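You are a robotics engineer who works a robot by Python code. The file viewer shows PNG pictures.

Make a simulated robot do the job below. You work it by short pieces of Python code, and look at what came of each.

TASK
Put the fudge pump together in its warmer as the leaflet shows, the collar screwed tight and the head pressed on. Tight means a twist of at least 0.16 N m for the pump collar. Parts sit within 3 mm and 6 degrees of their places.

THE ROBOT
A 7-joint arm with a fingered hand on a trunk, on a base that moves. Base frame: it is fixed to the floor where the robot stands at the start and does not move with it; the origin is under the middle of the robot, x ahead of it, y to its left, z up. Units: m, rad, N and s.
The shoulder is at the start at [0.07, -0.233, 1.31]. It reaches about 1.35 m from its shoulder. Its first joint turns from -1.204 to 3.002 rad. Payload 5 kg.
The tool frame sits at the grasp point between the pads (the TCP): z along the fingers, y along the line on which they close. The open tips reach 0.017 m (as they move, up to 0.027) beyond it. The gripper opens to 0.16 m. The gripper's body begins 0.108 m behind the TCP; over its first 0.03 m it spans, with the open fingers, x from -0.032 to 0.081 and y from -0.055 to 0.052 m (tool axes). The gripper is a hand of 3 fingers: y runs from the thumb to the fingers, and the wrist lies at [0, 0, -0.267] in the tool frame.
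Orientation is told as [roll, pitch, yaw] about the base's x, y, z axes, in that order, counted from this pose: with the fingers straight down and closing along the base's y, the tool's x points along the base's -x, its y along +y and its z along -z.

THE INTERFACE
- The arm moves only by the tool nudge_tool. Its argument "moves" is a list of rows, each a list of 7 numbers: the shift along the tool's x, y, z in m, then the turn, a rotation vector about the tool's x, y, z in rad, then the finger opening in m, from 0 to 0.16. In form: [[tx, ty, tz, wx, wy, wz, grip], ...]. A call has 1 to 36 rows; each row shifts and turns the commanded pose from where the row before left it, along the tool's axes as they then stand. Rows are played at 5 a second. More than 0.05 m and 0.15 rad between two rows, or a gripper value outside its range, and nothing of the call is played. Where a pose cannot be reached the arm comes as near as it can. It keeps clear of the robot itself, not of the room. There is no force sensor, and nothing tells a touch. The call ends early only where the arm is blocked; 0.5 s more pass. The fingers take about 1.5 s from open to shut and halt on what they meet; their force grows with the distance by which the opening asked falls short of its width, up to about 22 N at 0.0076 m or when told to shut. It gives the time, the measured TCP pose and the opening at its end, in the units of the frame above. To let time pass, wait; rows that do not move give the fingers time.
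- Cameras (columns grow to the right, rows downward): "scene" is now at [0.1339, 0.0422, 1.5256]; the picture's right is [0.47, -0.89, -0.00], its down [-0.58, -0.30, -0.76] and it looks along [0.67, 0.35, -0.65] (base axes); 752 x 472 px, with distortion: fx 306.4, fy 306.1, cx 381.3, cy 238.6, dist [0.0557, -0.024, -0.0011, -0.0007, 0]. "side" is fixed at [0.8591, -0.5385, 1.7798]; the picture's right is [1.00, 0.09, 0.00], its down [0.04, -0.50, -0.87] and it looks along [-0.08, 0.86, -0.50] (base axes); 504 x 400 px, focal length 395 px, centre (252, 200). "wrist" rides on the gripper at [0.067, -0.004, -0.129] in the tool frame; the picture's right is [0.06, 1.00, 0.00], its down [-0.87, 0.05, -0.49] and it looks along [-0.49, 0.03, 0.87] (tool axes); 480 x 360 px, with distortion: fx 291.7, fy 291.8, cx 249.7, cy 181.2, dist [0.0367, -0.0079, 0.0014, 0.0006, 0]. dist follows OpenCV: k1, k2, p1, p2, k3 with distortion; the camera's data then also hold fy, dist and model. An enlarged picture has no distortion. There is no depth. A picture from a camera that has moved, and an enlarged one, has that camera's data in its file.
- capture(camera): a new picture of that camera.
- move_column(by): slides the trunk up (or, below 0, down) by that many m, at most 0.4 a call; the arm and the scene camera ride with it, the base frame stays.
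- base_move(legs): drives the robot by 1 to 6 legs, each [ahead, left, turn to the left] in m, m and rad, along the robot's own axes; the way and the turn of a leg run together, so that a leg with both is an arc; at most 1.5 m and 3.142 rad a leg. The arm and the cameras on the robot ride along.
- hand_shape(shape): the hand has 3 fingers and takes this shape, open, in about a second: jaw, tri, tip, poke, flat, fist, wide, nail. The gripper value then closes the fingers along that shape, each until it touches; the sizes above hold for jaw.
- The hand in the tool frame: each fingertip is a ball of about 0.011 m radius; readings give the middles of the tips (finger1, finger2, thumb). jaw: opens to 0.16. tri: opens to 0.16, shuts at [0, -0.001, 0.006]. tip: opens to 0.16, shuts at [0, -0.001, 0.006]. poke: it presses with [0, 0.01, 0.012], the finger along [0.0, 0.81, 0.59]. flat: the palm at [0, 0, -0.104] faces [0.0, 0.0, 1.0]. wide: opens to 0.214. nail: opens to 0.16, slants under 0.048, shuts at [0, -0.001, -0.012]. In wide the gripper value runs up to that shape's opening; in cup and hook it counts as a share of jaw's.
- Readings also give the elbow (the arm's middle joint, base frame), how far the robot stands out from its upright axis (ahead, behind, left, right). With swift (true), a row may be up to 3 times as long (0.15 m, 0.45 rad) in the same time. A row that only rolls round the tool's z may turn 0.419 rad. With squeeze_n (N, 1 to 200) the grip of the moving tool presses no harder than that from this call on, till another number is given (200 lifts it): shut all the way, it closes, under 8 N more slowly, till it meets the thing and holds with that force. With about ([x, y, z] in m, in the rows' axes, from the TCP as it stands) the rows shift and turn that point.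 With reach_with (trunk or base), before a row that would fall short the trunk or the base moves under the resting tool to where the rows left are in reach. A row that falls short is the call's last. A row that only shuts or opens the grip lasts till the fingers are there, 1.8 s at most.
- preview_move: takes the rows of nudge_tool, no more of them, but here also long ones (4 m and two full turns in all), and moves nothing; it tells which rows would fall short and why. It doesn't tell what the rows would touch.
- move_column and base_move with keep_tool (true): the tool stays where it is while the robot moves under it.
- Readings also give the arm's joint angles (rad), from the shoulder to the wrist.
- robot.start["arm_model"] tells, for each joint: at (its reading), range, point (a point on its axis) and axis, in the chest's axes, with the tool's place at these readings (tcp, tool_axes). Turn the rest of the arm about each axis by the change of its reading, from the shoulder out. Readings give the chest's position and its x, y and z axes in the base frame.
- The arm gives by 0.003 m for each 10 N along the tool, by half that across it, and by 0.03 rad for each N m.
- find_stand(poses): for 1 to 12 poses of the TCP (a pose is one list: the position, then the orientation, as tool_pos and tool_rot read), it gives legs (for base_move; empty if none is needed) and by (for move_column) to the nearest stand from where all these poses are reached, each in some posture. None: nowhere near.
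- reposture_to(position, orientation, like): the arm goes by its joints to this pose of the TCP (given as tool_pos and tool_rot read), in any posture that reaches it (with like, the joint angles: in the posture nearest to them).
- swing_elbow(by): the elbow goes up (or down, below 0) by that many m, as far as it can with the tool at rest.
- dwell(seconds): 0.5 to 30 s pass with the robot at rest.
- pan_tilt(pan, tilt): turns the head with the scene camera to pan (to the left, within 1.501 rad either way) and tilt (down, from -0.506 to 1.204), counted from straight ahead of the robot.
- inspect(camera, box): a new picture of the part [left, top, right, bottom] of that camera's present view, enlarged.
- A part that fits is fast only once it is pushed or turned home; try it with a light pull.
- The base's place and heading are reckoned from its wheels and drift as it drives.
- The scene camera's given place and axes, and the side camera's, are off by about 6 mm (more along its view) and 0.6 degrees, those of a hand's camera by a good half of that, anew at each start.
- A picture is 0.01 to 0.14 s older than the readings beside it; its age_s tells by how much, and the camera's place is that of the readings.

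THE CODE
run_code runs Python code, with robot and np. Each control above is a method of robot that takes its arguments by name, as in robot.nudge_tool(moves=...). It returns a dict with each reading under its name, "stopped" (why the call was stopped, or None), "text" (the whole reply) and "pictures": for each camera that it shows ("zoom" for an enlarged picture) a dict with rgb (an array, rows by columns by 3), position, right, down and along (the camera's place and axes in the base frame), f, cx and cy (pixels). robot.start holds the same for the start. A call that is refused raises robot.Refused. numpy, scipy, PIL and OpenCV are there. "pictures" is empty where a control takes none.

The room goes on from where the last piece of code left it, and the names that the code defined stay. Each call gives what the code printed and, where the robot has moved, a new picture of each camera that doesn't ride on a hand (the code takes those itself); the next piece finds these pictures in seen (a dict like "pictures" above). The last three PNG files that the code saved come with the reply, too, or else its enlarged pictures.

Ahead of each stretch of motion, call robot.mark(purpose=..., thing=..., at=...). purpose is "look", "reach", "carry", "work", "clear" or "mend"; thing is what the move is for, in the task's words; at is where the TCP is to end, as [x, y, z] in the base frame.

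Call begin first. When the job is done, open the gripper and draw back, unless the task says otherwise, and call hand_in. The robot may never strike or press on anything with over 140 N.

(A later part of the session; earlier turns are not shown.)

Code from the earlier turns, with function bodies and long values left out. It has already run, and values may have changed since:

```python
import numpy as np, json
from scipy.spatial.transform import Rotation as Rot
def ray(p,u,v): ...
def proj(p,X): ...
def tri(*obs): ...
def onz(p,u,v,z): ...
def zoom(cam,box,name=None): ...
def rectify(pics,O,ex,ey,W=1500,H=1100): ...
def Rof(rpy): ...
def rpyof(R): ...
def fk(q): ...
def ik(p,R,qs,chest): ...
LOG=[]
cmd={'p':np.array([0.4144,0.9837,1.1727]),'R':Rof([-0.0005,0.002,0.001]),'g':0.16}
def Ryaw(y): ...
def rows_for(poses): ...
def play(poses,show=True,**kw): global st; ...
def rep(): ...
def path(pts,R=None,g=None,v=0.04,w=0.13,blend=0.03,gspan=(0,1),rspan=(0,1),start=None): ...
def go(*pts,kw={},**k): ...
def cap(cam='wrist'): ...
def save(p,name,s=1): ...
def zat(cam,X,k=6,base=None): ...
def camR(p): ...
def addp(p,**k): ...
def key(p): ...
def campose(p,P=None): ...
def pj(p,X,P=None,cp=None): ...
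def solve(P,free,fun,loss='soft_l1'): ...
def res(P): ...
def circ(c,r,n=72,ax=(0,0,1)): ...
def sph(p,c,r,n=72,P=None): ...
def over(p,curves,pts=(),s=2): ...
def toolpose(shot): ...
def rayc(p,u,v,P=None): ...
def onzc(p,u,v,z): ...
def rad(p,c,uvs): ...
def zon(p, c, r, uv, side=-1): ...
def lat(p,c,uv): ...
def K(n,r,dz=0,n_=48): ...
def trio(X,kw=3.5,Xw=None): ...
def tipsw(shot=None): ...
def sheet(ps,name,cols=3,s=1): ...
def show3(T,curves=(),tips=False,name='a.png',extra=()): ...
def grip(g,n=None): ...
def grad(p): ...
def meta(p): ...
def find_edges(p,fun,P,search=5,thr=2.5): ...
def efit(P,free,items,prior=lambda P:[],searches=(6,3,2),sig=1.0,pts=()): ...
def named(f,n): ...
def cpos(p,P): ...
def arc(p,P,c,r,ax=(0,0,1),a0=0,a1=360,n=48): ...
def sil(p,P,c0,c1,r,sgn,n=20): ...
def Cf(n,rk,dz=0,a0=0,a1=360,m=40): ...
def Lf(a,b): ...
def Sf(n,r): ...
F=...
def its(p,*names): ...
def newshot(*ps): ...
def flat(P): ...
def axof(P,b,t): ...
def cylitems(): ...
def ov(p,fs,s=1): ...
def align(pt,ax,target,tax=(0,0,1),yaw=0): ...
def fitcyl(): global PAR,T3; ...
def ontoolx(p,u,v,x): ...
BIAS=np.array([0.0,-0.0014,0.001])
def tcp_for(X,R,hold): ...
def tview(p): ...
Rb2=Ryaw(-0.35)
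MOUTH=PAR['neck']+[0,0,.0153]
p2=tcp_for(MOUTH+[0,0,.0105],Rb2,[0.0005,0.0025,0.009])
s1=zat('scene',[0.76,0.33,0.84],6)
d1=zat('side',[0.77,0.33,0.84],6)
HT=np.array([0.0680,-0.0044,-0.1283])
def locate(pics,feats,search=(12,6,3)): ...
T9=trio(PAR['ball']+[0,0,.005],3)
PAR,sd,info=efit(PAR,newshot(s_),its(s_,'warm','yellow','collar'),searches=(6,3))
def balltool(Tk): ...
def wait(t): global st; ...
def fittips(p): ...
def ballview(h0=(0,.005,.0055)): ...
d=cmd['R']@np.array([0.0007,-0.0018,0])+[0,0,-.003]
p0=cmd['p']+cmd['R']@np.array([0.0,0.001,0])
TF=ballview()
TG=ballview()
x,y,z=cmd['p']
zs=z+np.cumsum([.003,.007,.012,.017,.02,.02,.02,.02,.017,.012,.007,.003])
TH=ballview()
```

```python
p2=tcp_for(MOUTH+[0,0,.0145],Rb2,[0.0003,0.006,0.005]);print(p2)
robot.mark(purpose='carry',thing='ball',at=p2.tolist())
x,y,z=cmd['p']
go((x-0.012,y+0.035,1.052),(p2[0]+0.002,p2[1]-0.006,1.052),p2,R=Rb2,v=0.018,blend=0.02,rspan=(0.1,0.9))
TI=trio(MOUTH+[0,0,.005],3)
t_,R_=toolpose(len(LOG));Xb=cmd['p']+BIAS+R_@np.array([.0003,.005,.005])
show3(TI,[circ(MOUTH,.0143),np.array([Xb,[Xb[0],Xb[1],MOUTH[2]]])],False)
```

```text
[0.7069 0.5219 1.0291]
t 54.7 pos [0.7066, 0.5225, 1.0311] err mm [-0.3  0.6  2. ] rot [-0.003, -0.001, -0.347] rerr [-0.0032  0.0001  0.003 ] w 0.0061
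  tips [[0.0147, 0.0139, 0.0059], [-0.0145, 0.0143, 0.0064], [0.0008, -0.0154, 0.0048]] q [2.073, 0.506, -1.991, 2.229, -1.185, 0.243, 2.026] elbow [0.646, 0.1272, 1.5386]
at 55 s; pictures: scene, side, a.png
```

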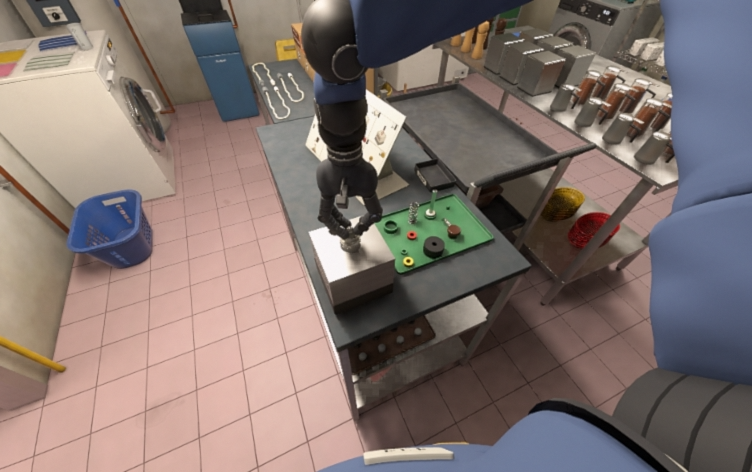

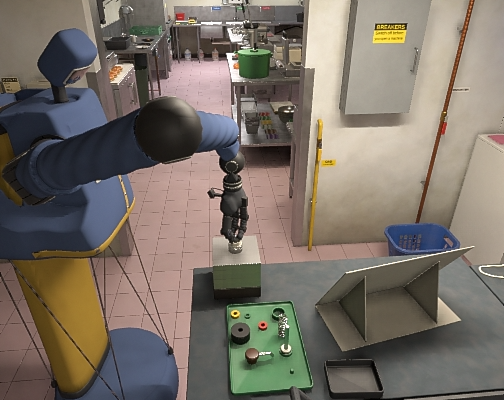

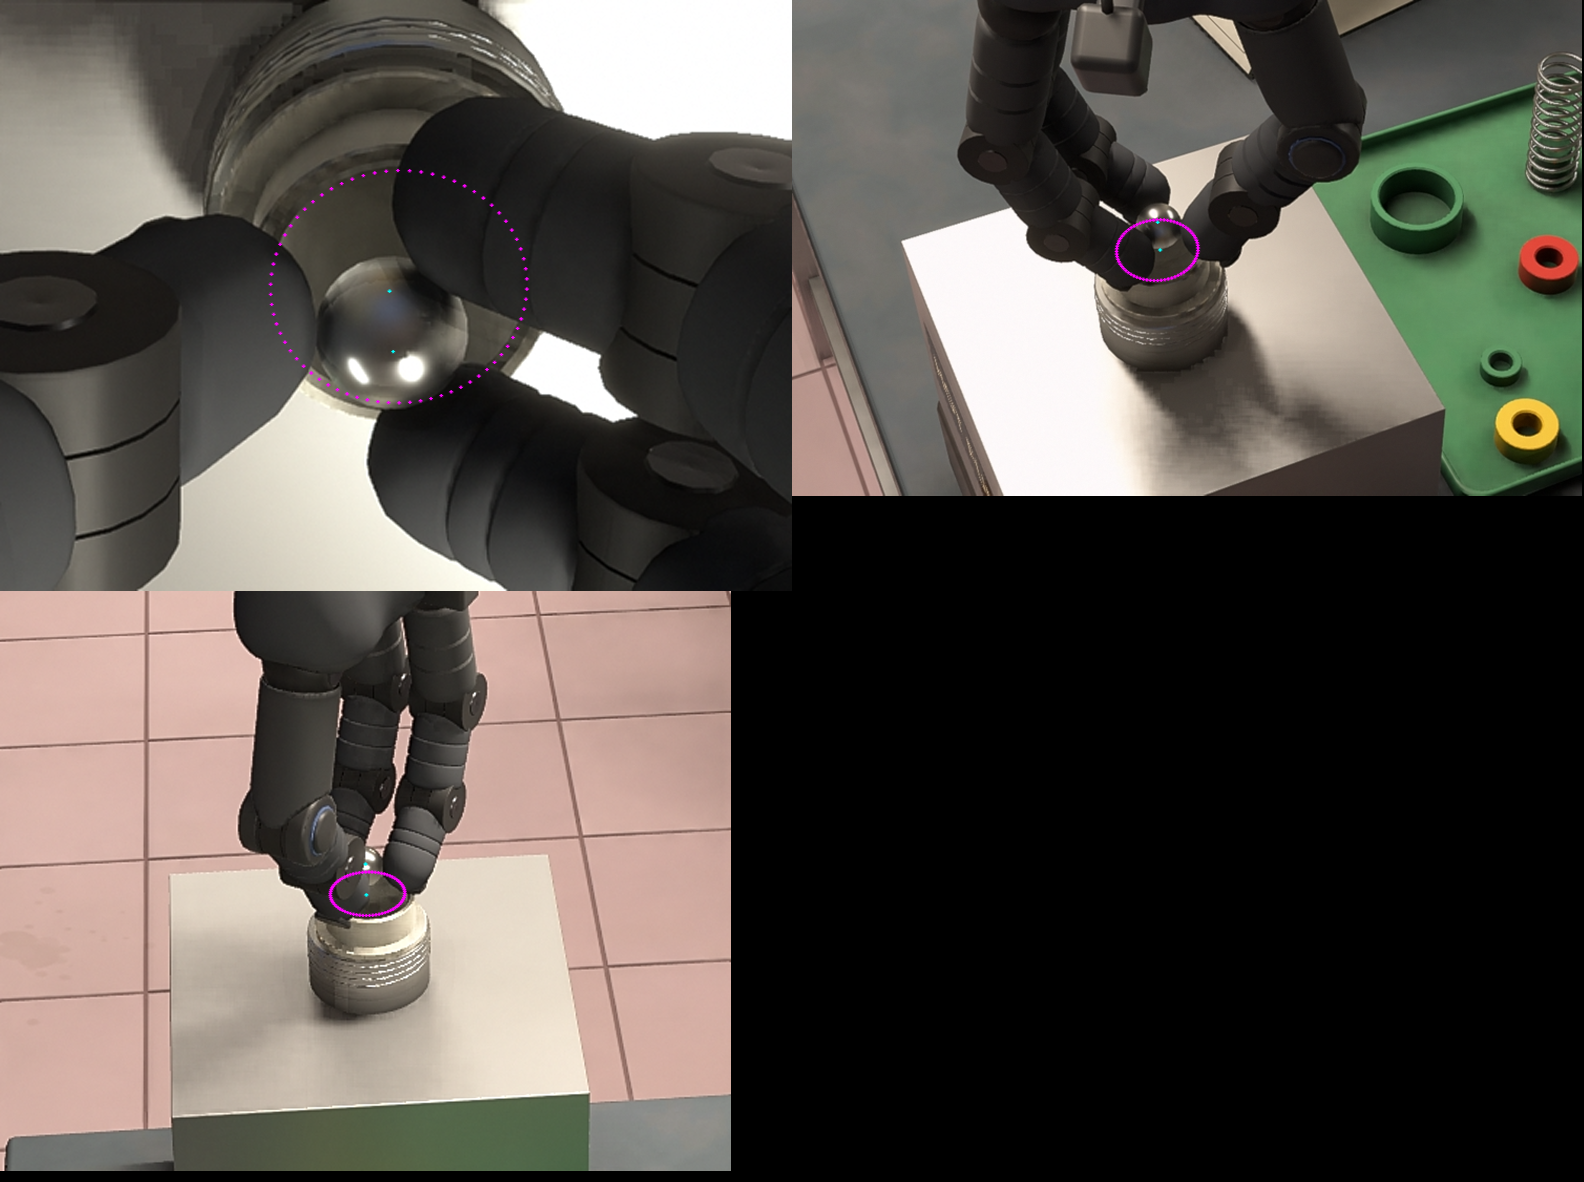

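```python
robot.mark(purpose='clear',thing='ball',at=cmd['p'].tolist())
play([(cmd['p'].copy(),cmd['R'].copy(),g) for g in (0.0105,0.0105,0.015)])
TJ=trio(MOUTH+[0,0,.005],3)
show3(TJ,[],False)
```

```text
t 55.9 pos [0.7061, 0.5223, 1.0311] err mm [-0.8  0.4  2. ] rot [-0.002, -0.001, -0.347] rerr [-0.0022 -0.0003  0.003 ] w 0.0142
  tips [[0.0149, 0.0174, 0.0065], [-0.0153, 0.0182, 0.0055], [-0.0007, -0.0199, 0.0052]] q [2.073, 0.506, -1.991, 2.231, -1.183, 0.243, 2.026] elbow [0.646, 0.1272, 1.5386]
at 56 s; pictures: scene, side, a.png
```

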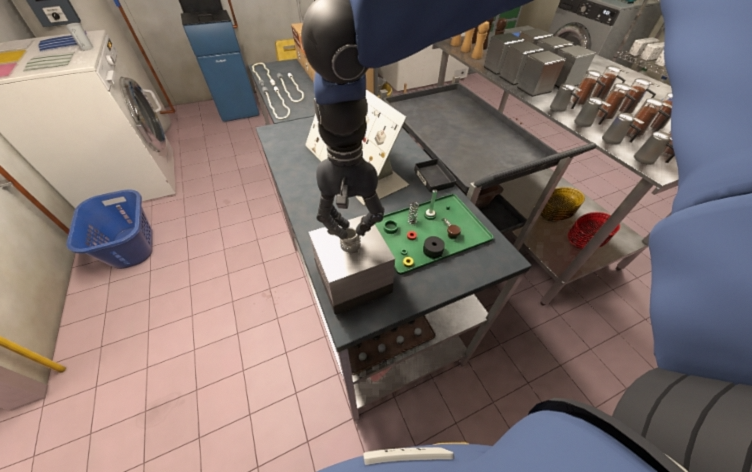

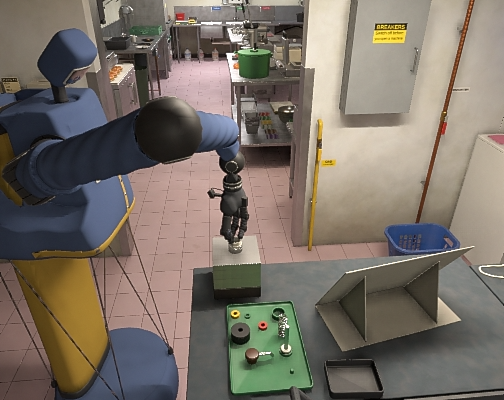

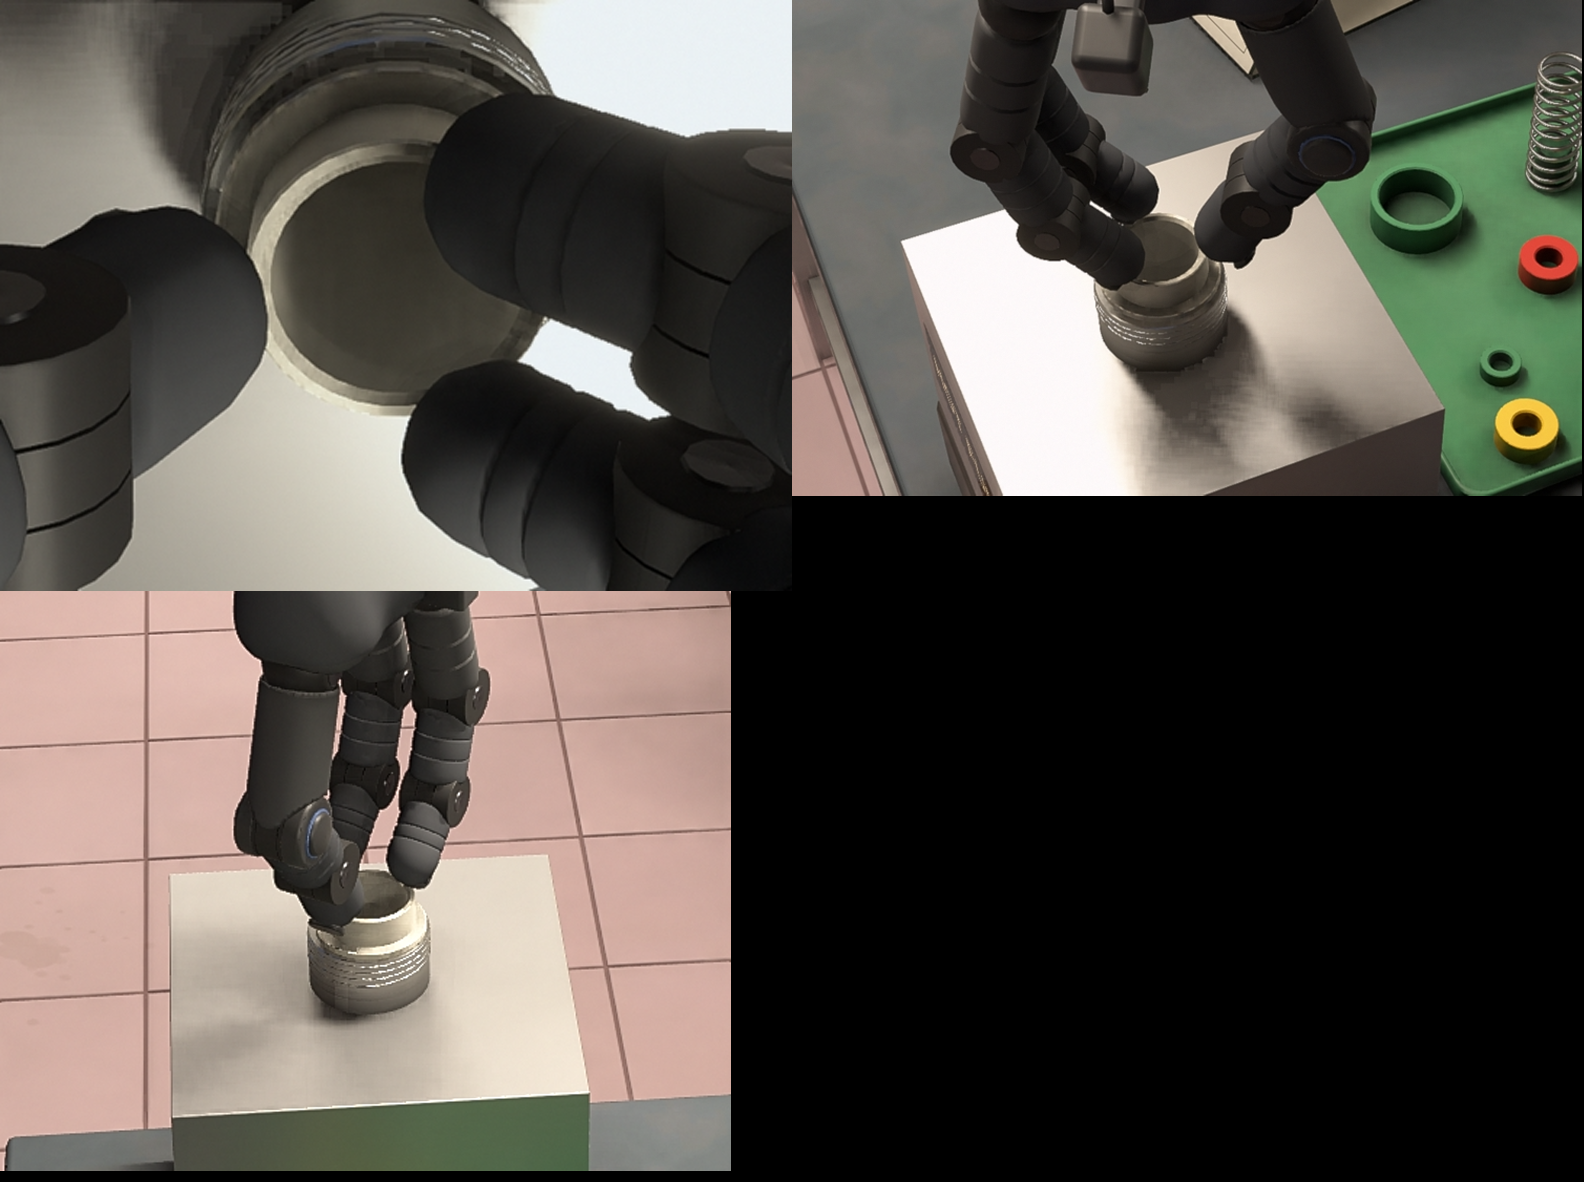

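```python
def Rgrip(yaw,tilt=0.037): return Ryaw(yaw)@Rot.from_rotvec([-tilt,0,0]).as_matrix()
Rs=Rgrip(-0.7)
ps=tcp_for(PAR['spring']+[0,0,-0.011],Rs,[0,0.0033,0.0055]);print(ps)
robot.mark(purpose='reach',thing='spring',at=ps.tolist())
x,y,z=cmd['p']
pv=np.array([MOUTH[0],MOUTH[1],0])-Rs@HT*[1,1,0]+Rs@np.array([0.003,0,0])*[1,1,0]-BIAS;pv[2]=1.045
go((x+0.008,y-0.006,1.045),pv,R=Rs,g=0.03,v=0.025,blend=0.015,rspan=(0.15,1))
w=cap();wz=zat('wrist',MOUTH+[0,0,-.03],5,w)
sheet([over(w,[],s=1.6),over(wz,[],s=1.6)],'a.png',2)
```

```text
[0.8743 0.3073 0.8904]
t 57.6 pos [0.7636, 0.4935, 1.0456] err mm [-0.7  0.8  0.6] rot [0.038, 0.005, -0.698] rerr [0.004  0.0032 0.002 ] w 0.0291
  tips [[0.0151, 0.0243, 0.0071], [-0.015, 0.0254, 0.0059], [0.0001, -0.0273, 0.0049]] q [2.08, 0.571, -2.009, 2.133, -1.19, 0.257, 2.225] elbow [0.6304, 0.0946, 1.5363]
at 58 s; pictures: scene, side, a.png
```

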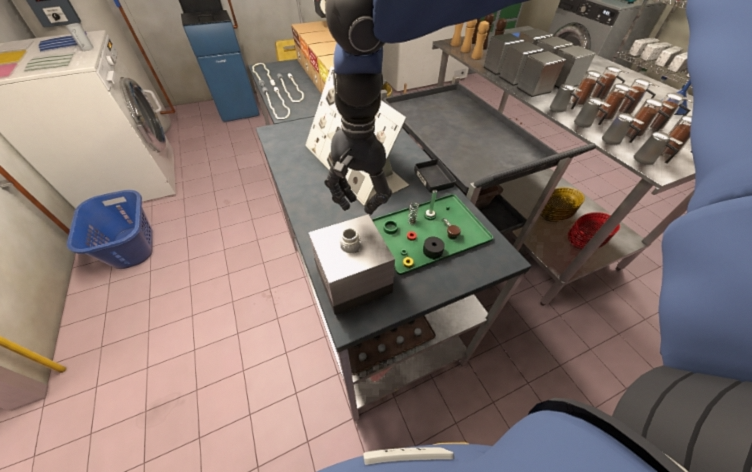

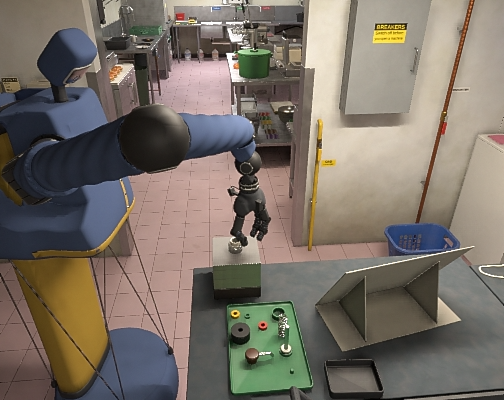

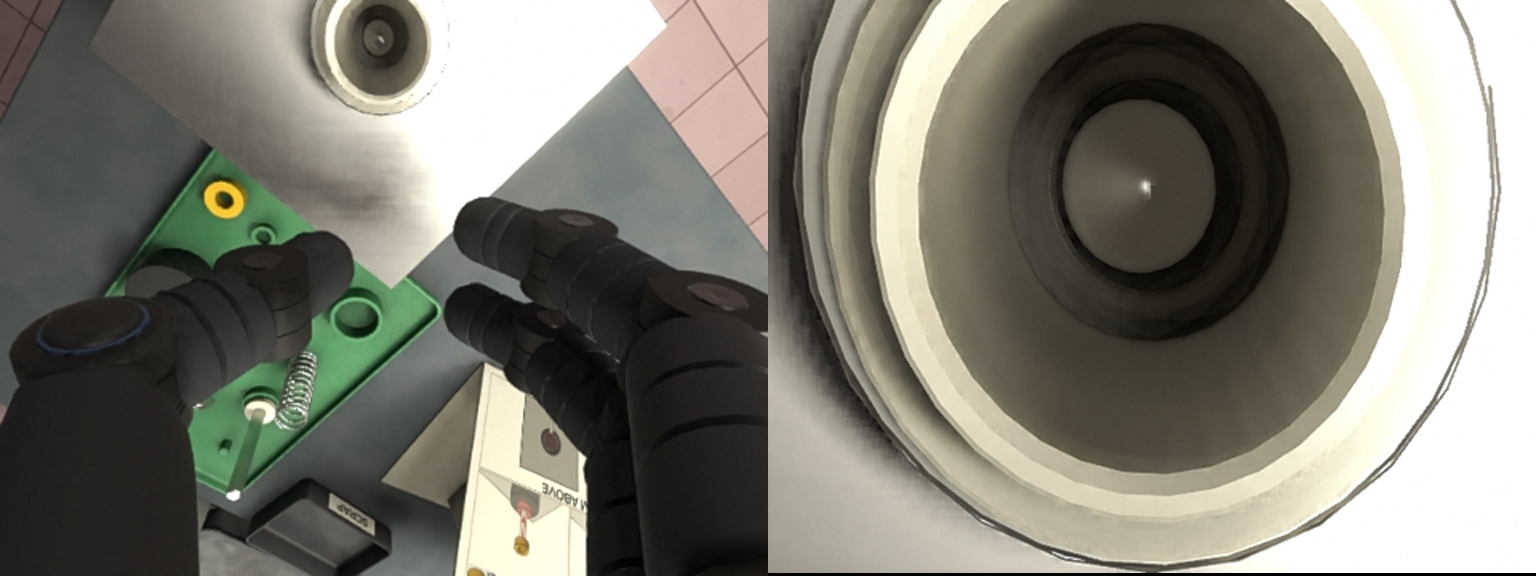

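```python
go((ps[0]-0.015,ps[1]+0.025,1.01),ps+[0,0,0.055],ps+[0,0,0.03],g=0.038,v=0.035,blend=0.04)
TS=trio(PAR['spring']+[0,0,-.02],2.6)
wr=zat('wrist',PAR['red'],4);wp=zat('wrist',PAR['peg'],5)
cv=[circ(PAR['spring'],.0123,36),circ(PAR['spring']-[0,0,.072],.0123,36)]
show3(TS,cv,True,extra=[over(TS['full'],[],s=1.6)])
```

```text
t 60.0 pos [0.8736, 0.3082, 0.9208] err mm [-0.7  0.9  0.4] rot [0.038, 0.005, -0.698] rerr [0.004  0.0032 0.002 ] w 0.0358
  tips [[0.015, 0.0292, 0.0073], [-0.0147, 0.0293, 0.0073], [0.0001, -0.0312, 0.0051]] q [1.95, 0.759, -2.192, 1.859, -1.121, 0.154, 1.754] elbow [0.5972, 0.0043, 1.4454]
at 60 s; pictures: scene, side, a.png
```

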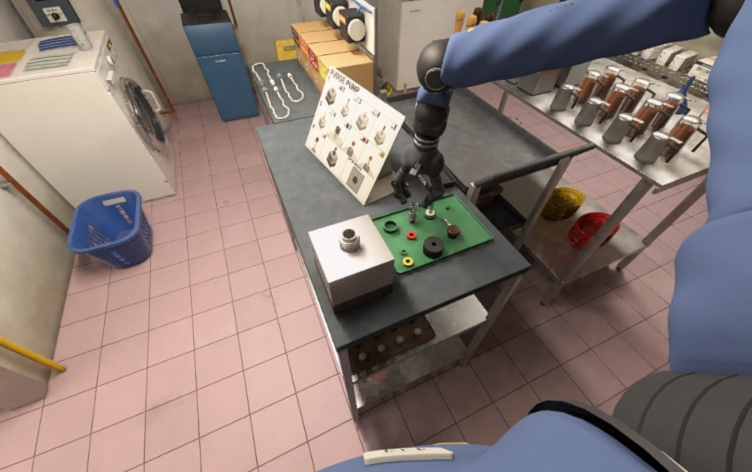

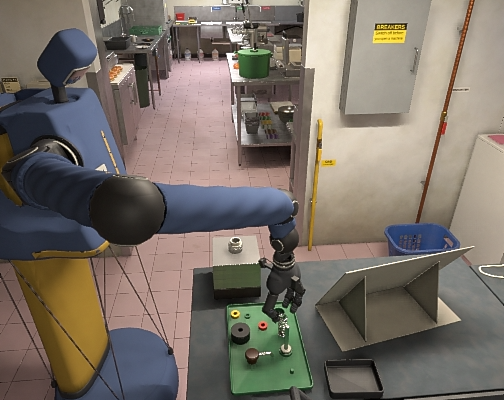

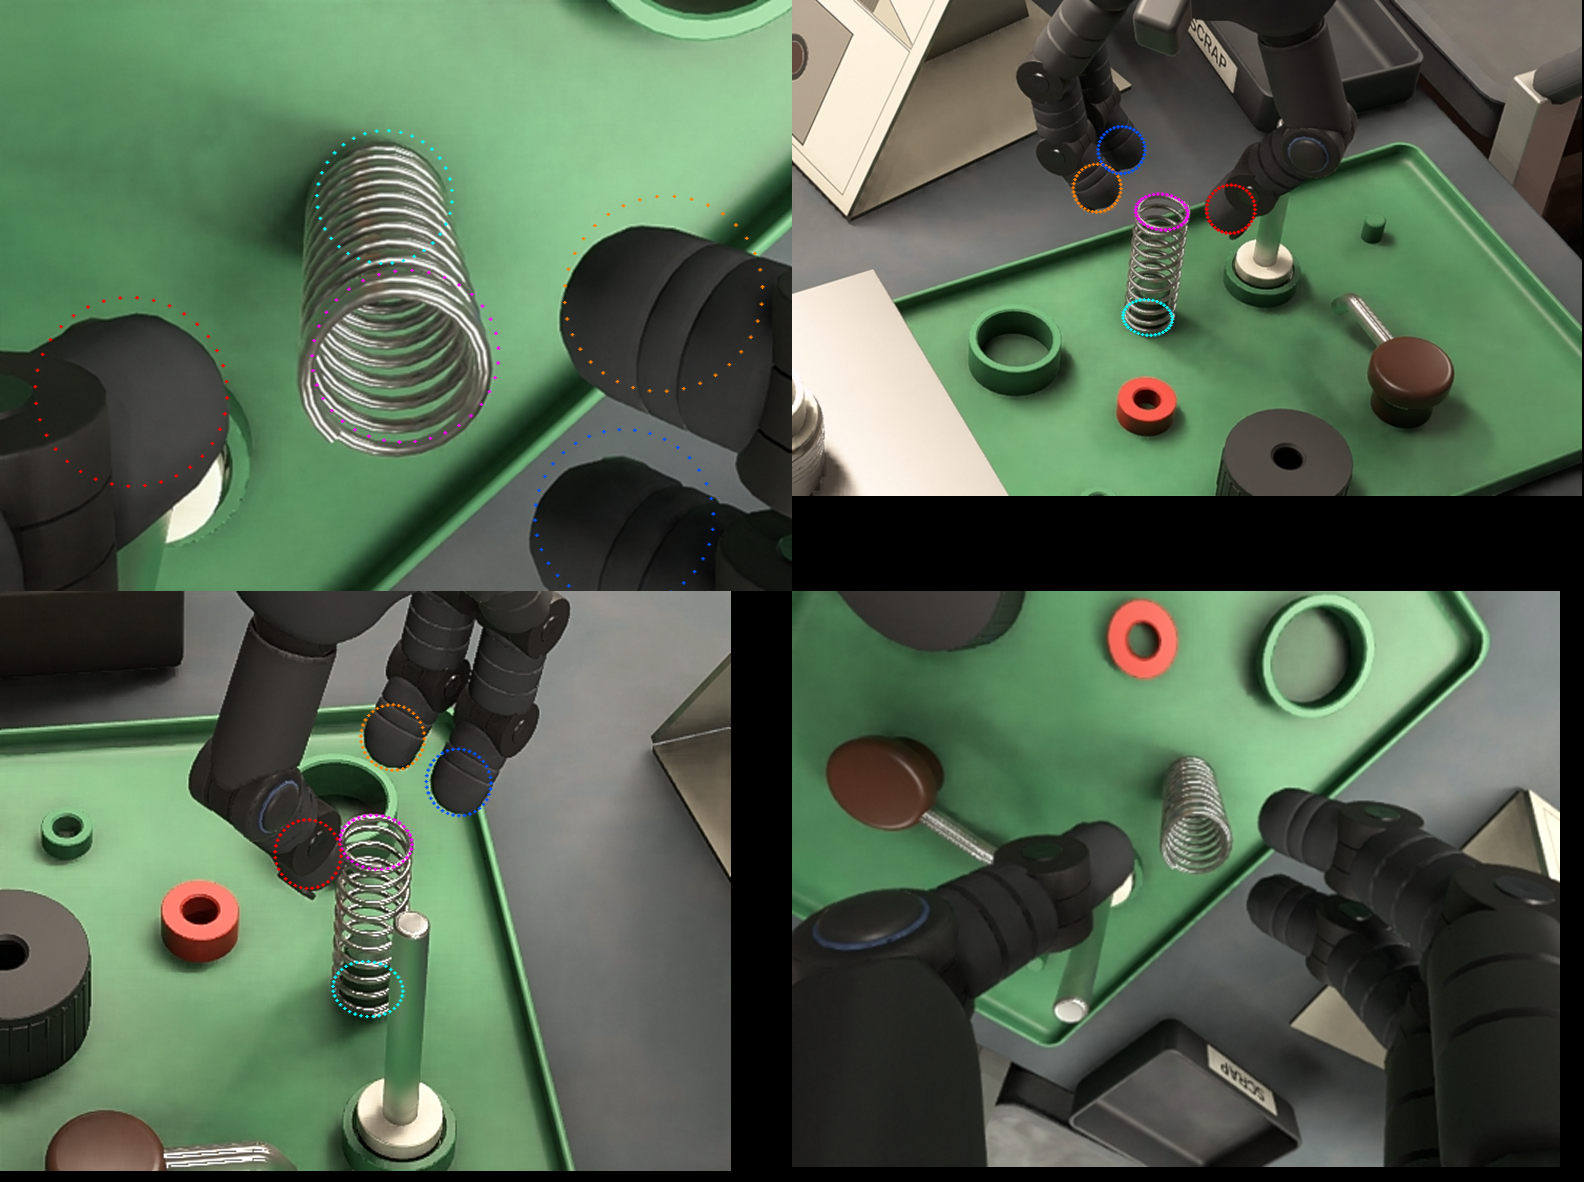

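```python
PAR['hold']=np.array([0.8631,0.3817,0.8415]);PAR['rho']=np.array([.0225]);PAR['rhi']=np.array([.0185])
s_=TS['s'];PAR,sd,info=efit(PAR,newshot(s_),its(s_,'warm','red','collar'),searches=(6,3))
F['hold']=[Cf('hold','rho'),Cf('hold','rhi')]
PAR,sd,info=efit(PAR,['hold','rho','rhi'],its(s_,'hold')+its(T9['d'],'hold')+its(s1,'hold')+its(d1,'hold'),searches=(5,3,2));print(PAR['hold'],PAR['rho'],PAR['rhi'],info)
wh=zat('wrist',PAR['hold'],3.5)
t_,R_=locate([wr,wh],[('red',.0139),('hold',PAR['rho'][0])])
q=tview(TS['w'])
def toolpt(q,uv,z,t_,R_):
    o,d=rayc(q,*uv);o=t_+R_@o;d=R_@d;return o+d*(z-o[2])/d[2]
print(toolpt(q,(396/1.65,368/1.65),0.896,t_,R_),toolpt(q,(377/1.65,207/1.65),0.826,t_,R_),PAR['spring'])
cv=[(circ(PAR['spring']-[0,0,dz],.0127,40)-t_)@R_ for dz in (0.001,0.036,0.071)]
cw=[circ(PAR['spring']-[0,0,dz],.0127,40) for dz in (0.001,0.036,0.071)]
sheet([over(q,cv,s=1.6),over(s_,cw,s=3)[450:1050,700:1450],over(TS['d'],cw,s=3)[400:950,450:1100]],'a.png',2)
```

```text
[0.8633 0.3817 0.8416] [0.0221] [0.0184] [('scene', 29, 'hold_rho', 33, 0.23), ('scene', 29, 'hold_rhi', 40, 0.25), ('side', 15, 'hold_rho', 37, 0.49), ('side', 15, 'hold_rhi', 37, 0.27), ('scene', 14, 'hold_rho', 32, 0.25), ('scene', 14, 'hold_rhi', 40, 0.25), ('side', 14, 'hold_rho', 36, 0.48), ('side', 14, 'hold_rhi', 37, 0.26)]
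tool at [0.8744 0.3076 0.9249] +- [0.0001 0.0002 0.0002] minus cmd mm [0.1 0.3 4.5] [('tool', 0, 'red', 48, 0.9), ('tool', 0, 'hold', 21, 1.57)]
[0.8784 0.3082 0.896 ] [0.8774 0.3089 0.826 ] [0.8765 0.3086 0.897 ]
at 60 s; pictures: a.png
```

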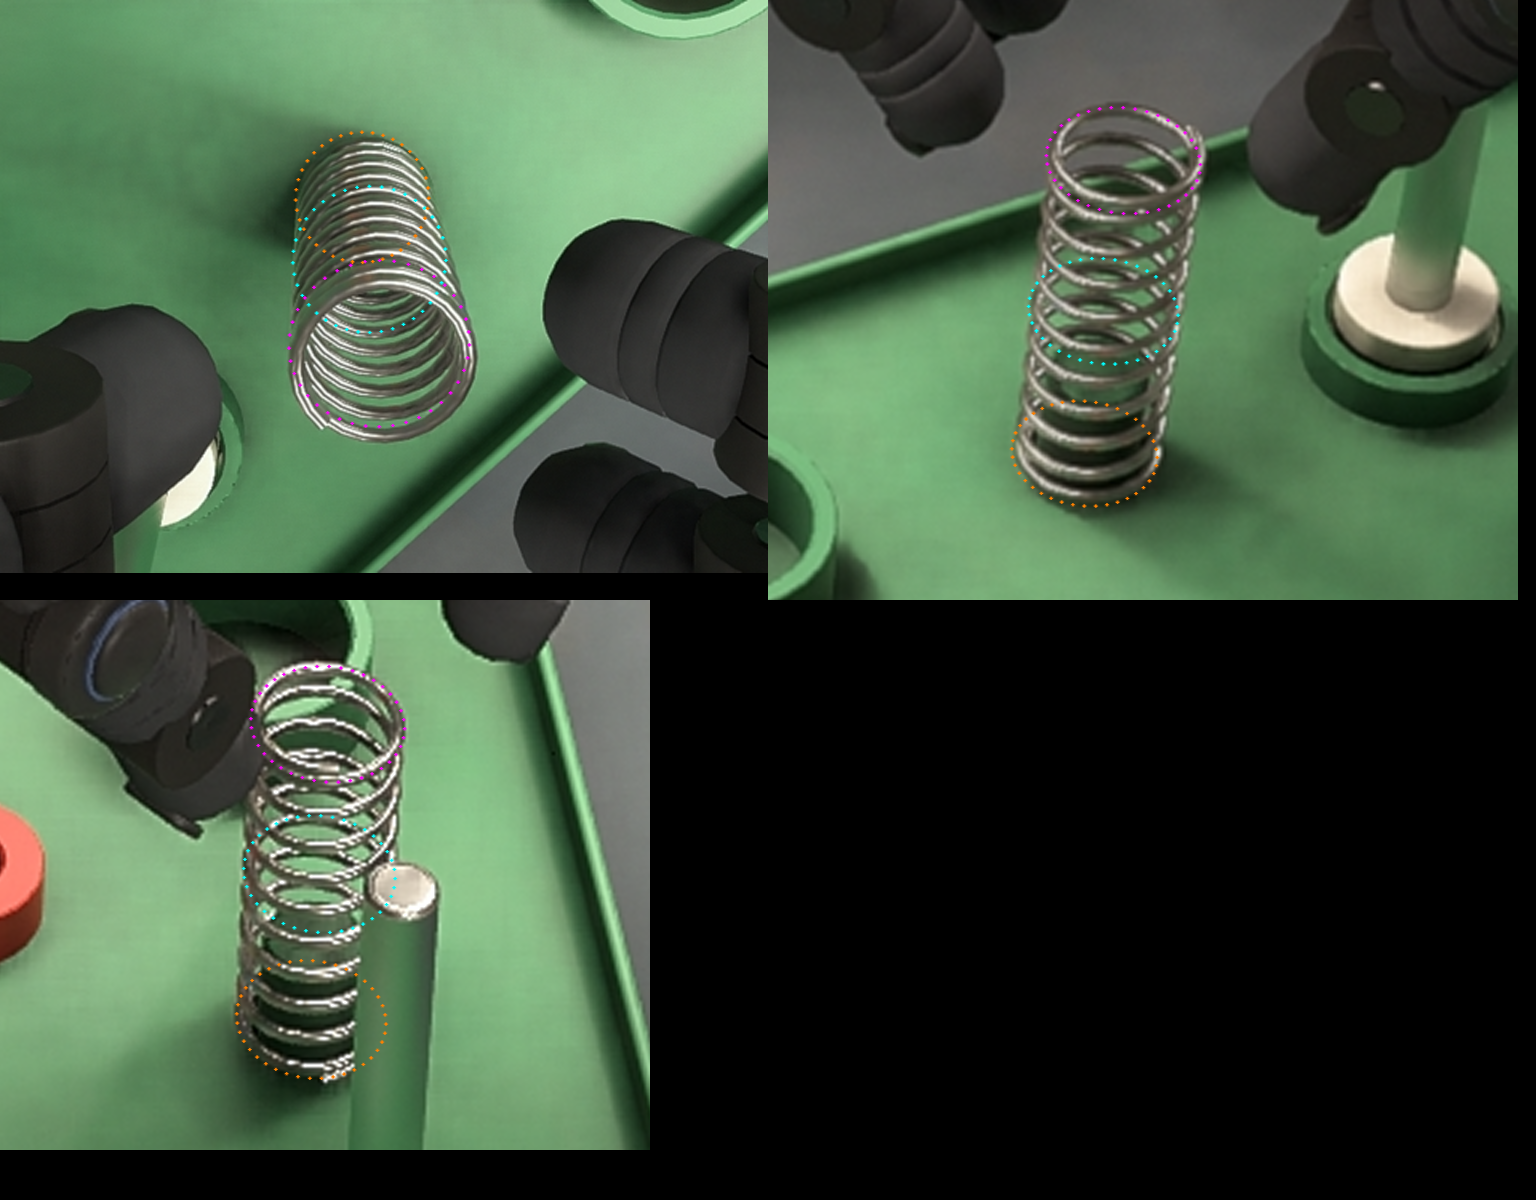

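```python
tR=toolpose(len(LOG))[1];t0_=cmd['p']+BIAS
Xs=toolpt(q,(396/1.65,368/1.65),0.897,t0_,tR);Xs2=toolpt(q,(377/1.65,207/1.65),0.826,t0_,tR);print(Xs,Xs2)
Xs=Xs*.7+Xs2*.3;Xs[2]=0.887
ps=tcp_for(Xs,cmd['R'],[0,0.0036,0.0055]);print(ps,ps-cmd['p'])
robot.mark(purpose='reach',thing='spring',at=ps.tolist())
go(ps,v=0.014)
TS2=trio(PAR['spring']+[0,0,-.02],2.6)
q2=tview(TS2['w']);o,im=fittips(TS2['w']);print(o)
cv=[circ(np.array([0,.0036,.0055])+cmd['R'].T@np.array([0,0,dz]),.013,40,ax=cmd['R'].T@np.array([0,0,1.])) for dz in (0.010,0.0,-0.061)]
sheet([over(q2,cv,s=1.6),over(TS2['s'],[],s=2)[150:750,400:1200]],'a.png',2)
```

```text
[0.8765 0.3074 0.897 ] [0.8762 0.3076 0.826 ]
[0.8739 0.306  0.8914] [-0.0003 -0.0013 -0.029 ]
t 61.2 pos [0.8734, 0.3063, 0.8914] err mm [-0.5  0.3  0. ] rot [0.038, 0.005, -0.698] rerr [0.004  0.0032 0.002 ] w 0.0358
  tips [[0.015, 0.0292, 0.0073], [-0.0147, 0.0293, 0.0073], [0.0001, -0.0312, 0.0051]] q [1.916, 0.754, -2.211, 1.848, -1.086, 0.126, 1.749] elbow [0.6072, 0.0054, 1.4332]
[[ 15.8574  29.5515]
 [-14.3026  29.6251]
 [  0.3639 -30.0234]]
at 61 s; pictures: scene, side, a.png
```

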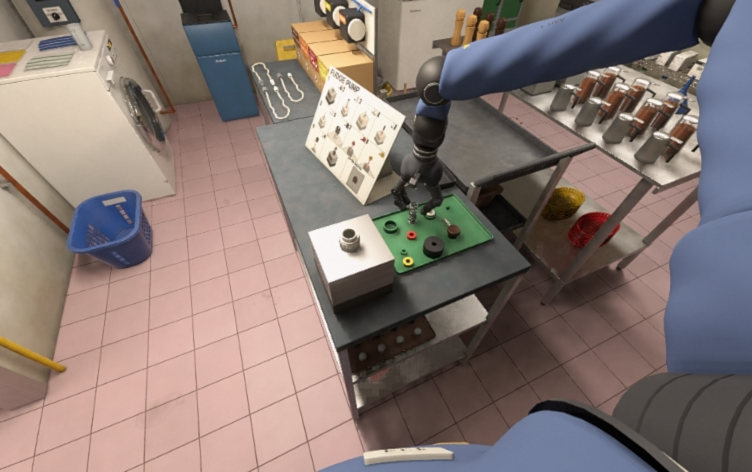

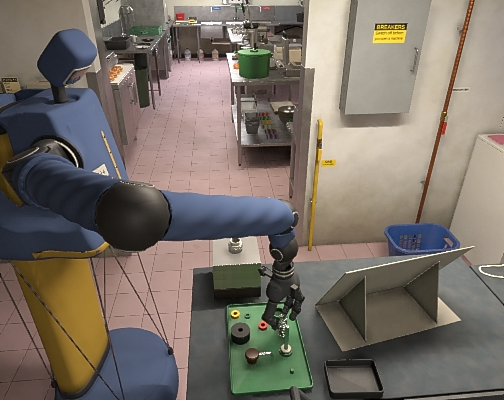

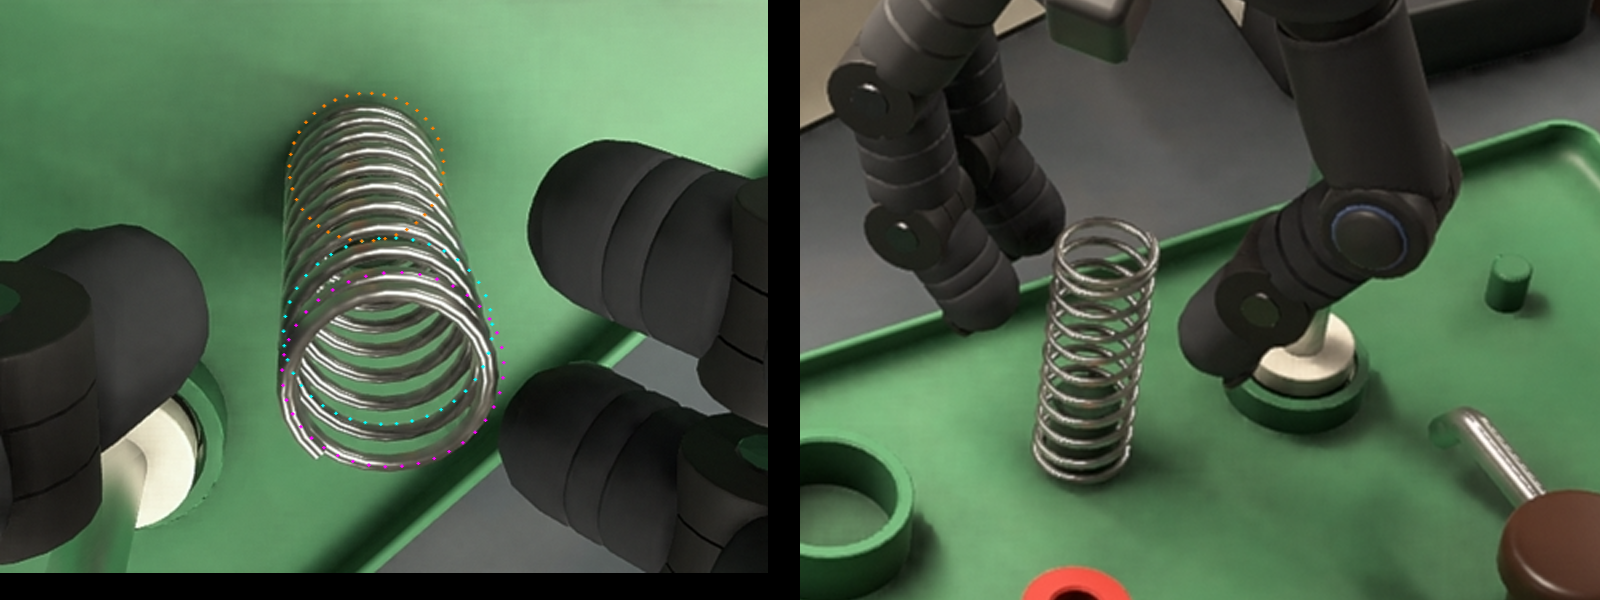

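```python
grip(0.016,3)
TS3=trio(PAR['spring']+[0,0,-.02],2.6)
q2=tview(TS3['w']);o,im=fittips(TS3['w']);print(o)
sheet([over(q2,cv,s=1.6),over(TS3['s'],[],s=2)[150:750,400:1200]],'a.png',2)
```

```text
t 62.7 pos [0.8735, 0.3062, 0.8916] err mm [-0.4  0.2  0.2] rot [0.038, 0.005, -0.698] rerr [0.004  0.0032 0.002 ] w 0.0178
  tips [[0.0149, 0.0181, 0.0065], [-0.0158, 0.0191, 0.0068], [-0.0007, -0.0195, 0.0052]] q [1.918, 0.754, -2.211, 1.848, -1.086, 0.126, 1.749] elbow [0.6072, 0.0054, 1.4332]
[[ 15.495   18.6939]
 [-14.8004  19.7716]
 [  0.1243 -19.3412]]
at 63 s; pictures: scene, side, a.png
```

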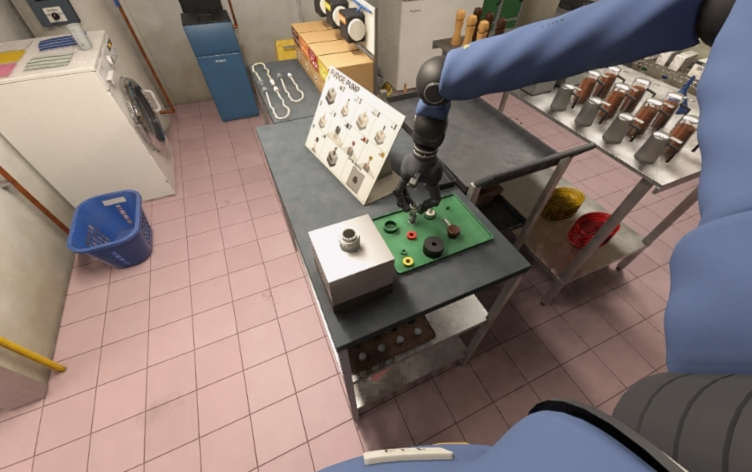

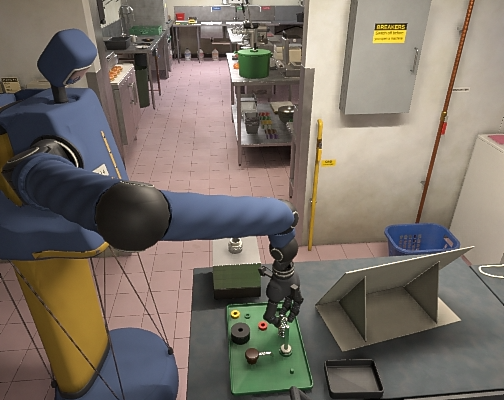

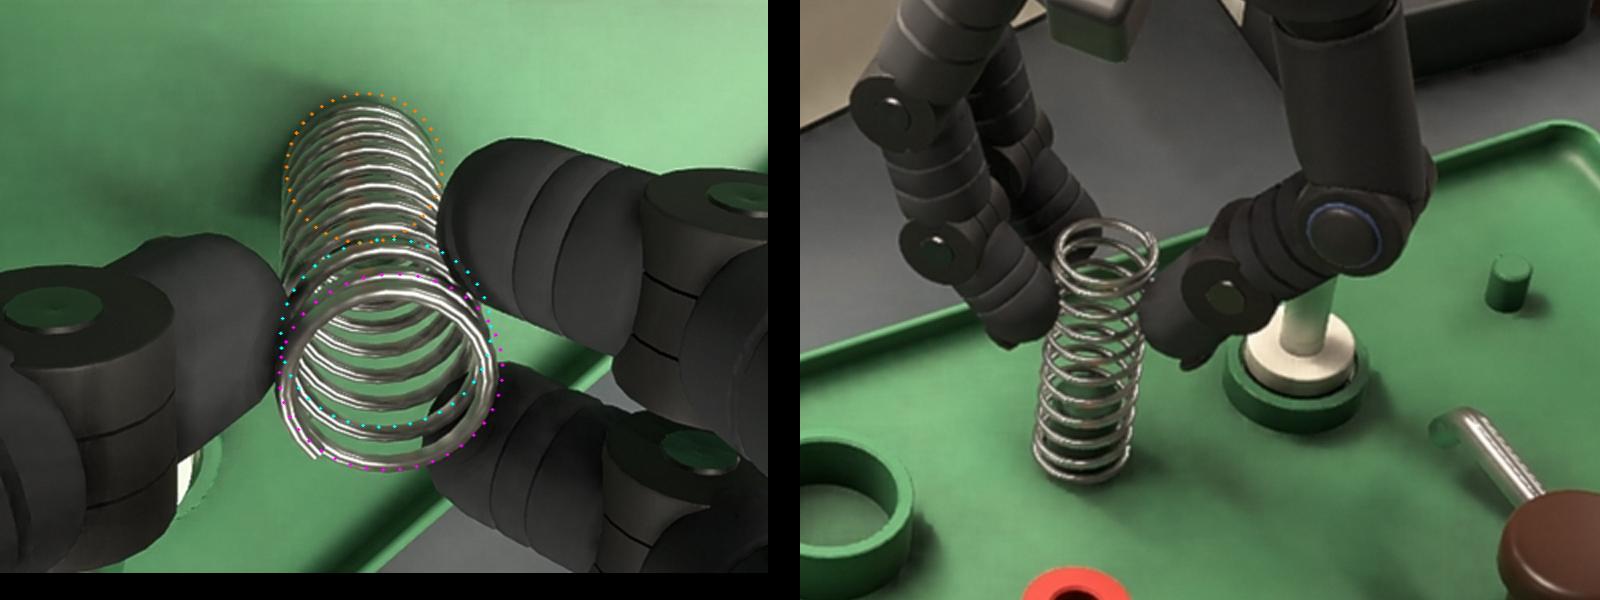

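```python
x,y,z=cmd['p'];g=cmd['g']
p3=tcp_for(MOUTH+[0,0,0.006+0.062],cmd['R'],[0,0.0034,0.0055]);print(p3)
robot.mark(purpose='carry',thing='spring',at=[p3[0],p3[1],1.031])
pp=[(np.array([x,y,z+dz]),cmd['R'],g) for dz in (0.003,0.010,0.022)]
pp+=path([(x,y,1.0),(0.81,0.39,1.10),(p3[0]+0.015,p3[1]-0.02,1.105),p3],v=0.032,blend=0.05,start=pp[-1])[1:]
play(pp)
TS4=trio(MOUTH+[0,0,.03],2.6)
s_=TS4['s'];PAR,sd,info=efit(PAR,newshot(s_),its(s_,'warm','red','yellow'),searches=(6,3))
cw=[circ(MOUTH+[0,0,dz],.013,40) for dz in (0.007,0.042,0.078)]+[circ(MOUTH,.0143,40)]
q2=tview(TS4['w'])
sheet([over(q2,cv,s=1.6),over(s_,cw,s=3)[400:1000,750:1500],over(TS4['d'],cw,s=3)[250:850,450:1100]],'a.png',2)
```

```text
[0.7064 0.5249 1.083 ]
t 66.6 pos [0.7049, 0.5247, 1.085] err mm [-1.5 -0.2  2. ] rot [0.038, 0.003, -0.698] rerr [0.0027 0.0017 0.002 ] w 0.0178
  tips [[0.0149, 0.0181, 0.0065], [-0.0158, 0.0191, 0.0068], [-0.0007, -0.0195, 0.0052]] q [2.129, 0.545, -1.929, 2.243, -1.206, 0.307, 2.379] elbow [0.6215, 0.1076, 1.562]
at 67 s; pictures: scene, side, a.png
```

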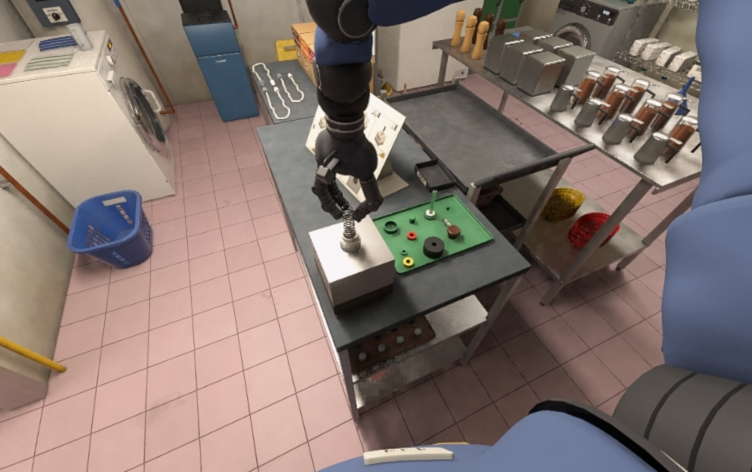

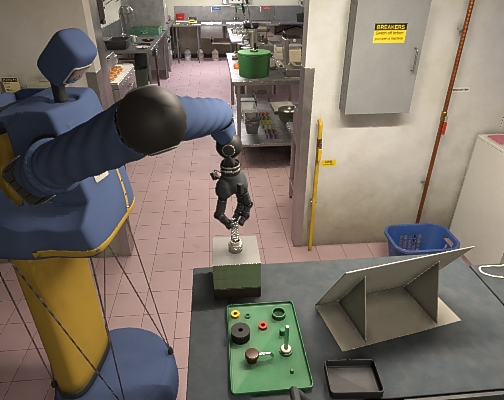

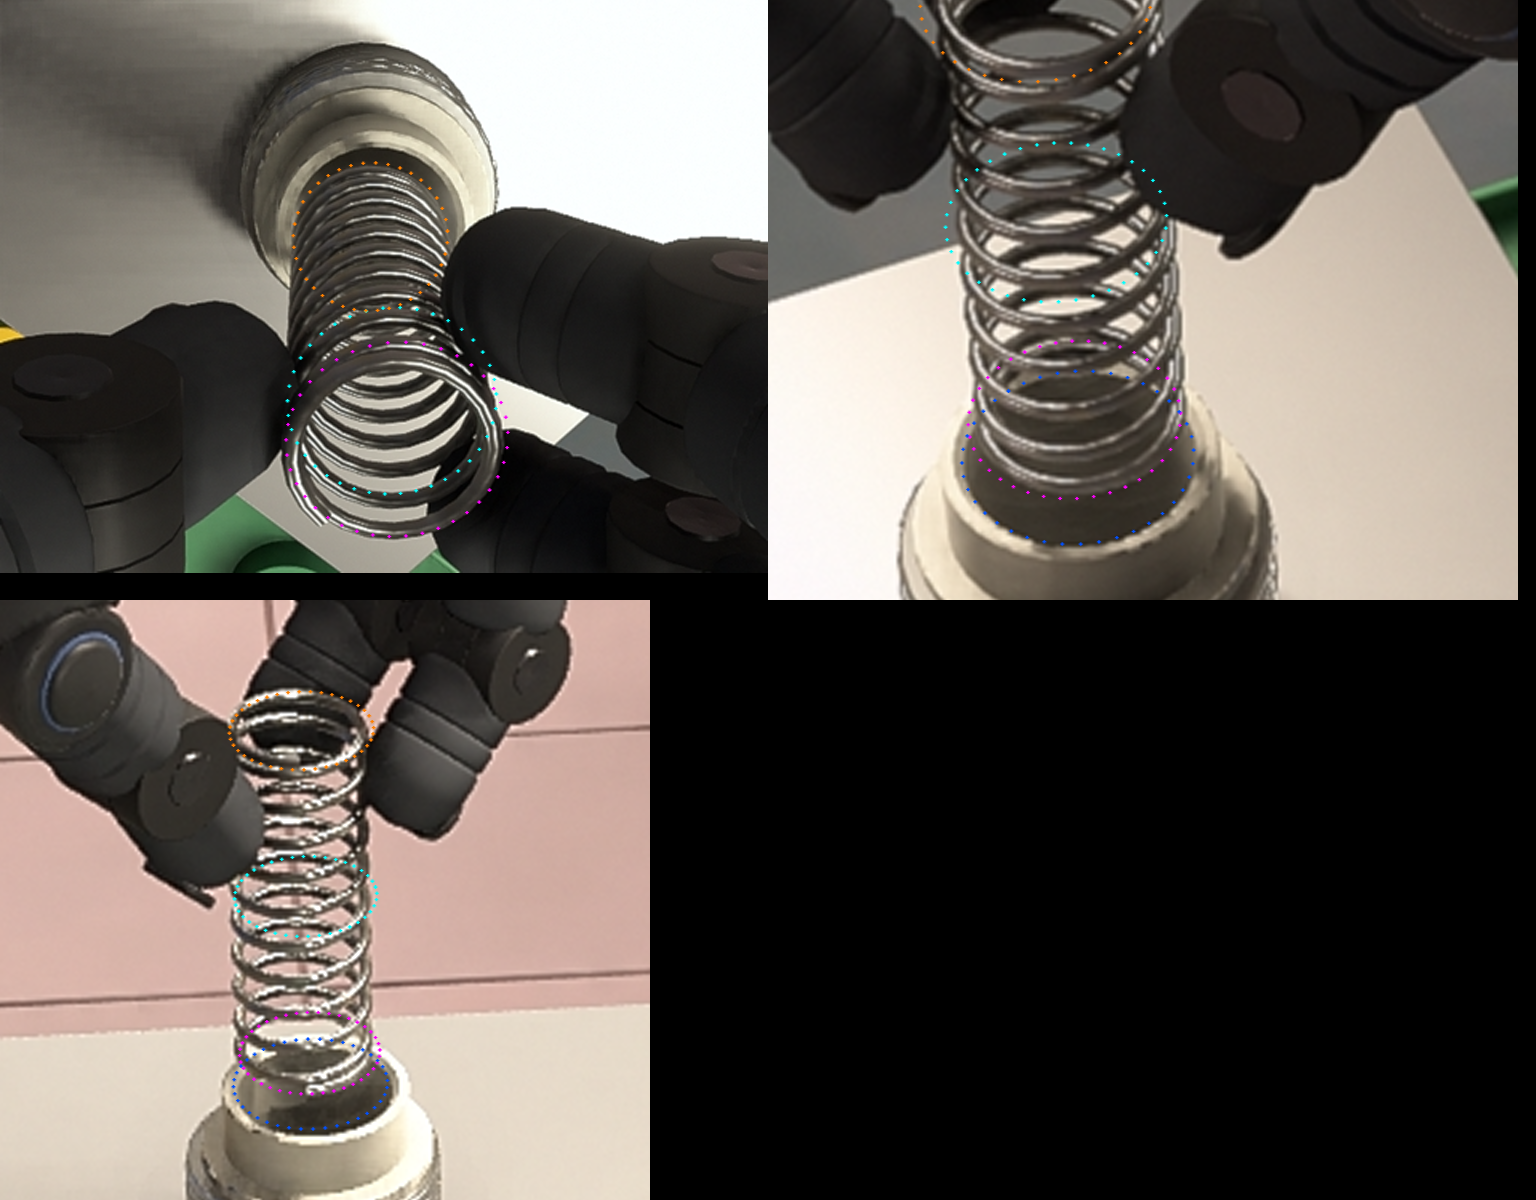

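```python
p0=cmd['p']+[0.0016,0.0008,0]
play([(p0+[0,0,-dz],cmd['R'],g) for dz in (0.002,0.005,0.009,0.015,0.025,0.037,0.047,0.052,0.0535)])
TS5=trio(MOUTH+[0,0,.01],2.6);q2=tview(TS5['w'])
sheet([over(q2,cv,s=1.6),over(TS5['s'],[],s=3)[400:1000,750:1500],over(TS5['d'],[],s=3)[250:850,450:1100]],'a.png',2)
```

```text
t 68.7 pos [0.7071, 0.5252, 1.0313] err mm [-0.9 -0.5  1.8] rot [0.038, 0.005, -0.698] rerr [0.004  0.0032 0.002 ] w 0.0175
  tips [[0.0147, 0.0186, 0.0065], [-0.0158, 0.0191, 0.0068], [-0.0007, -0.0195, 0.0052]] q [2.056, 0.531, -1.97, 2.241, -1.176, 0.209, 2.377] elbow [0.6443, 0.1168, 1.5326]
at 69 s; pictures: scene, side, a.png
```

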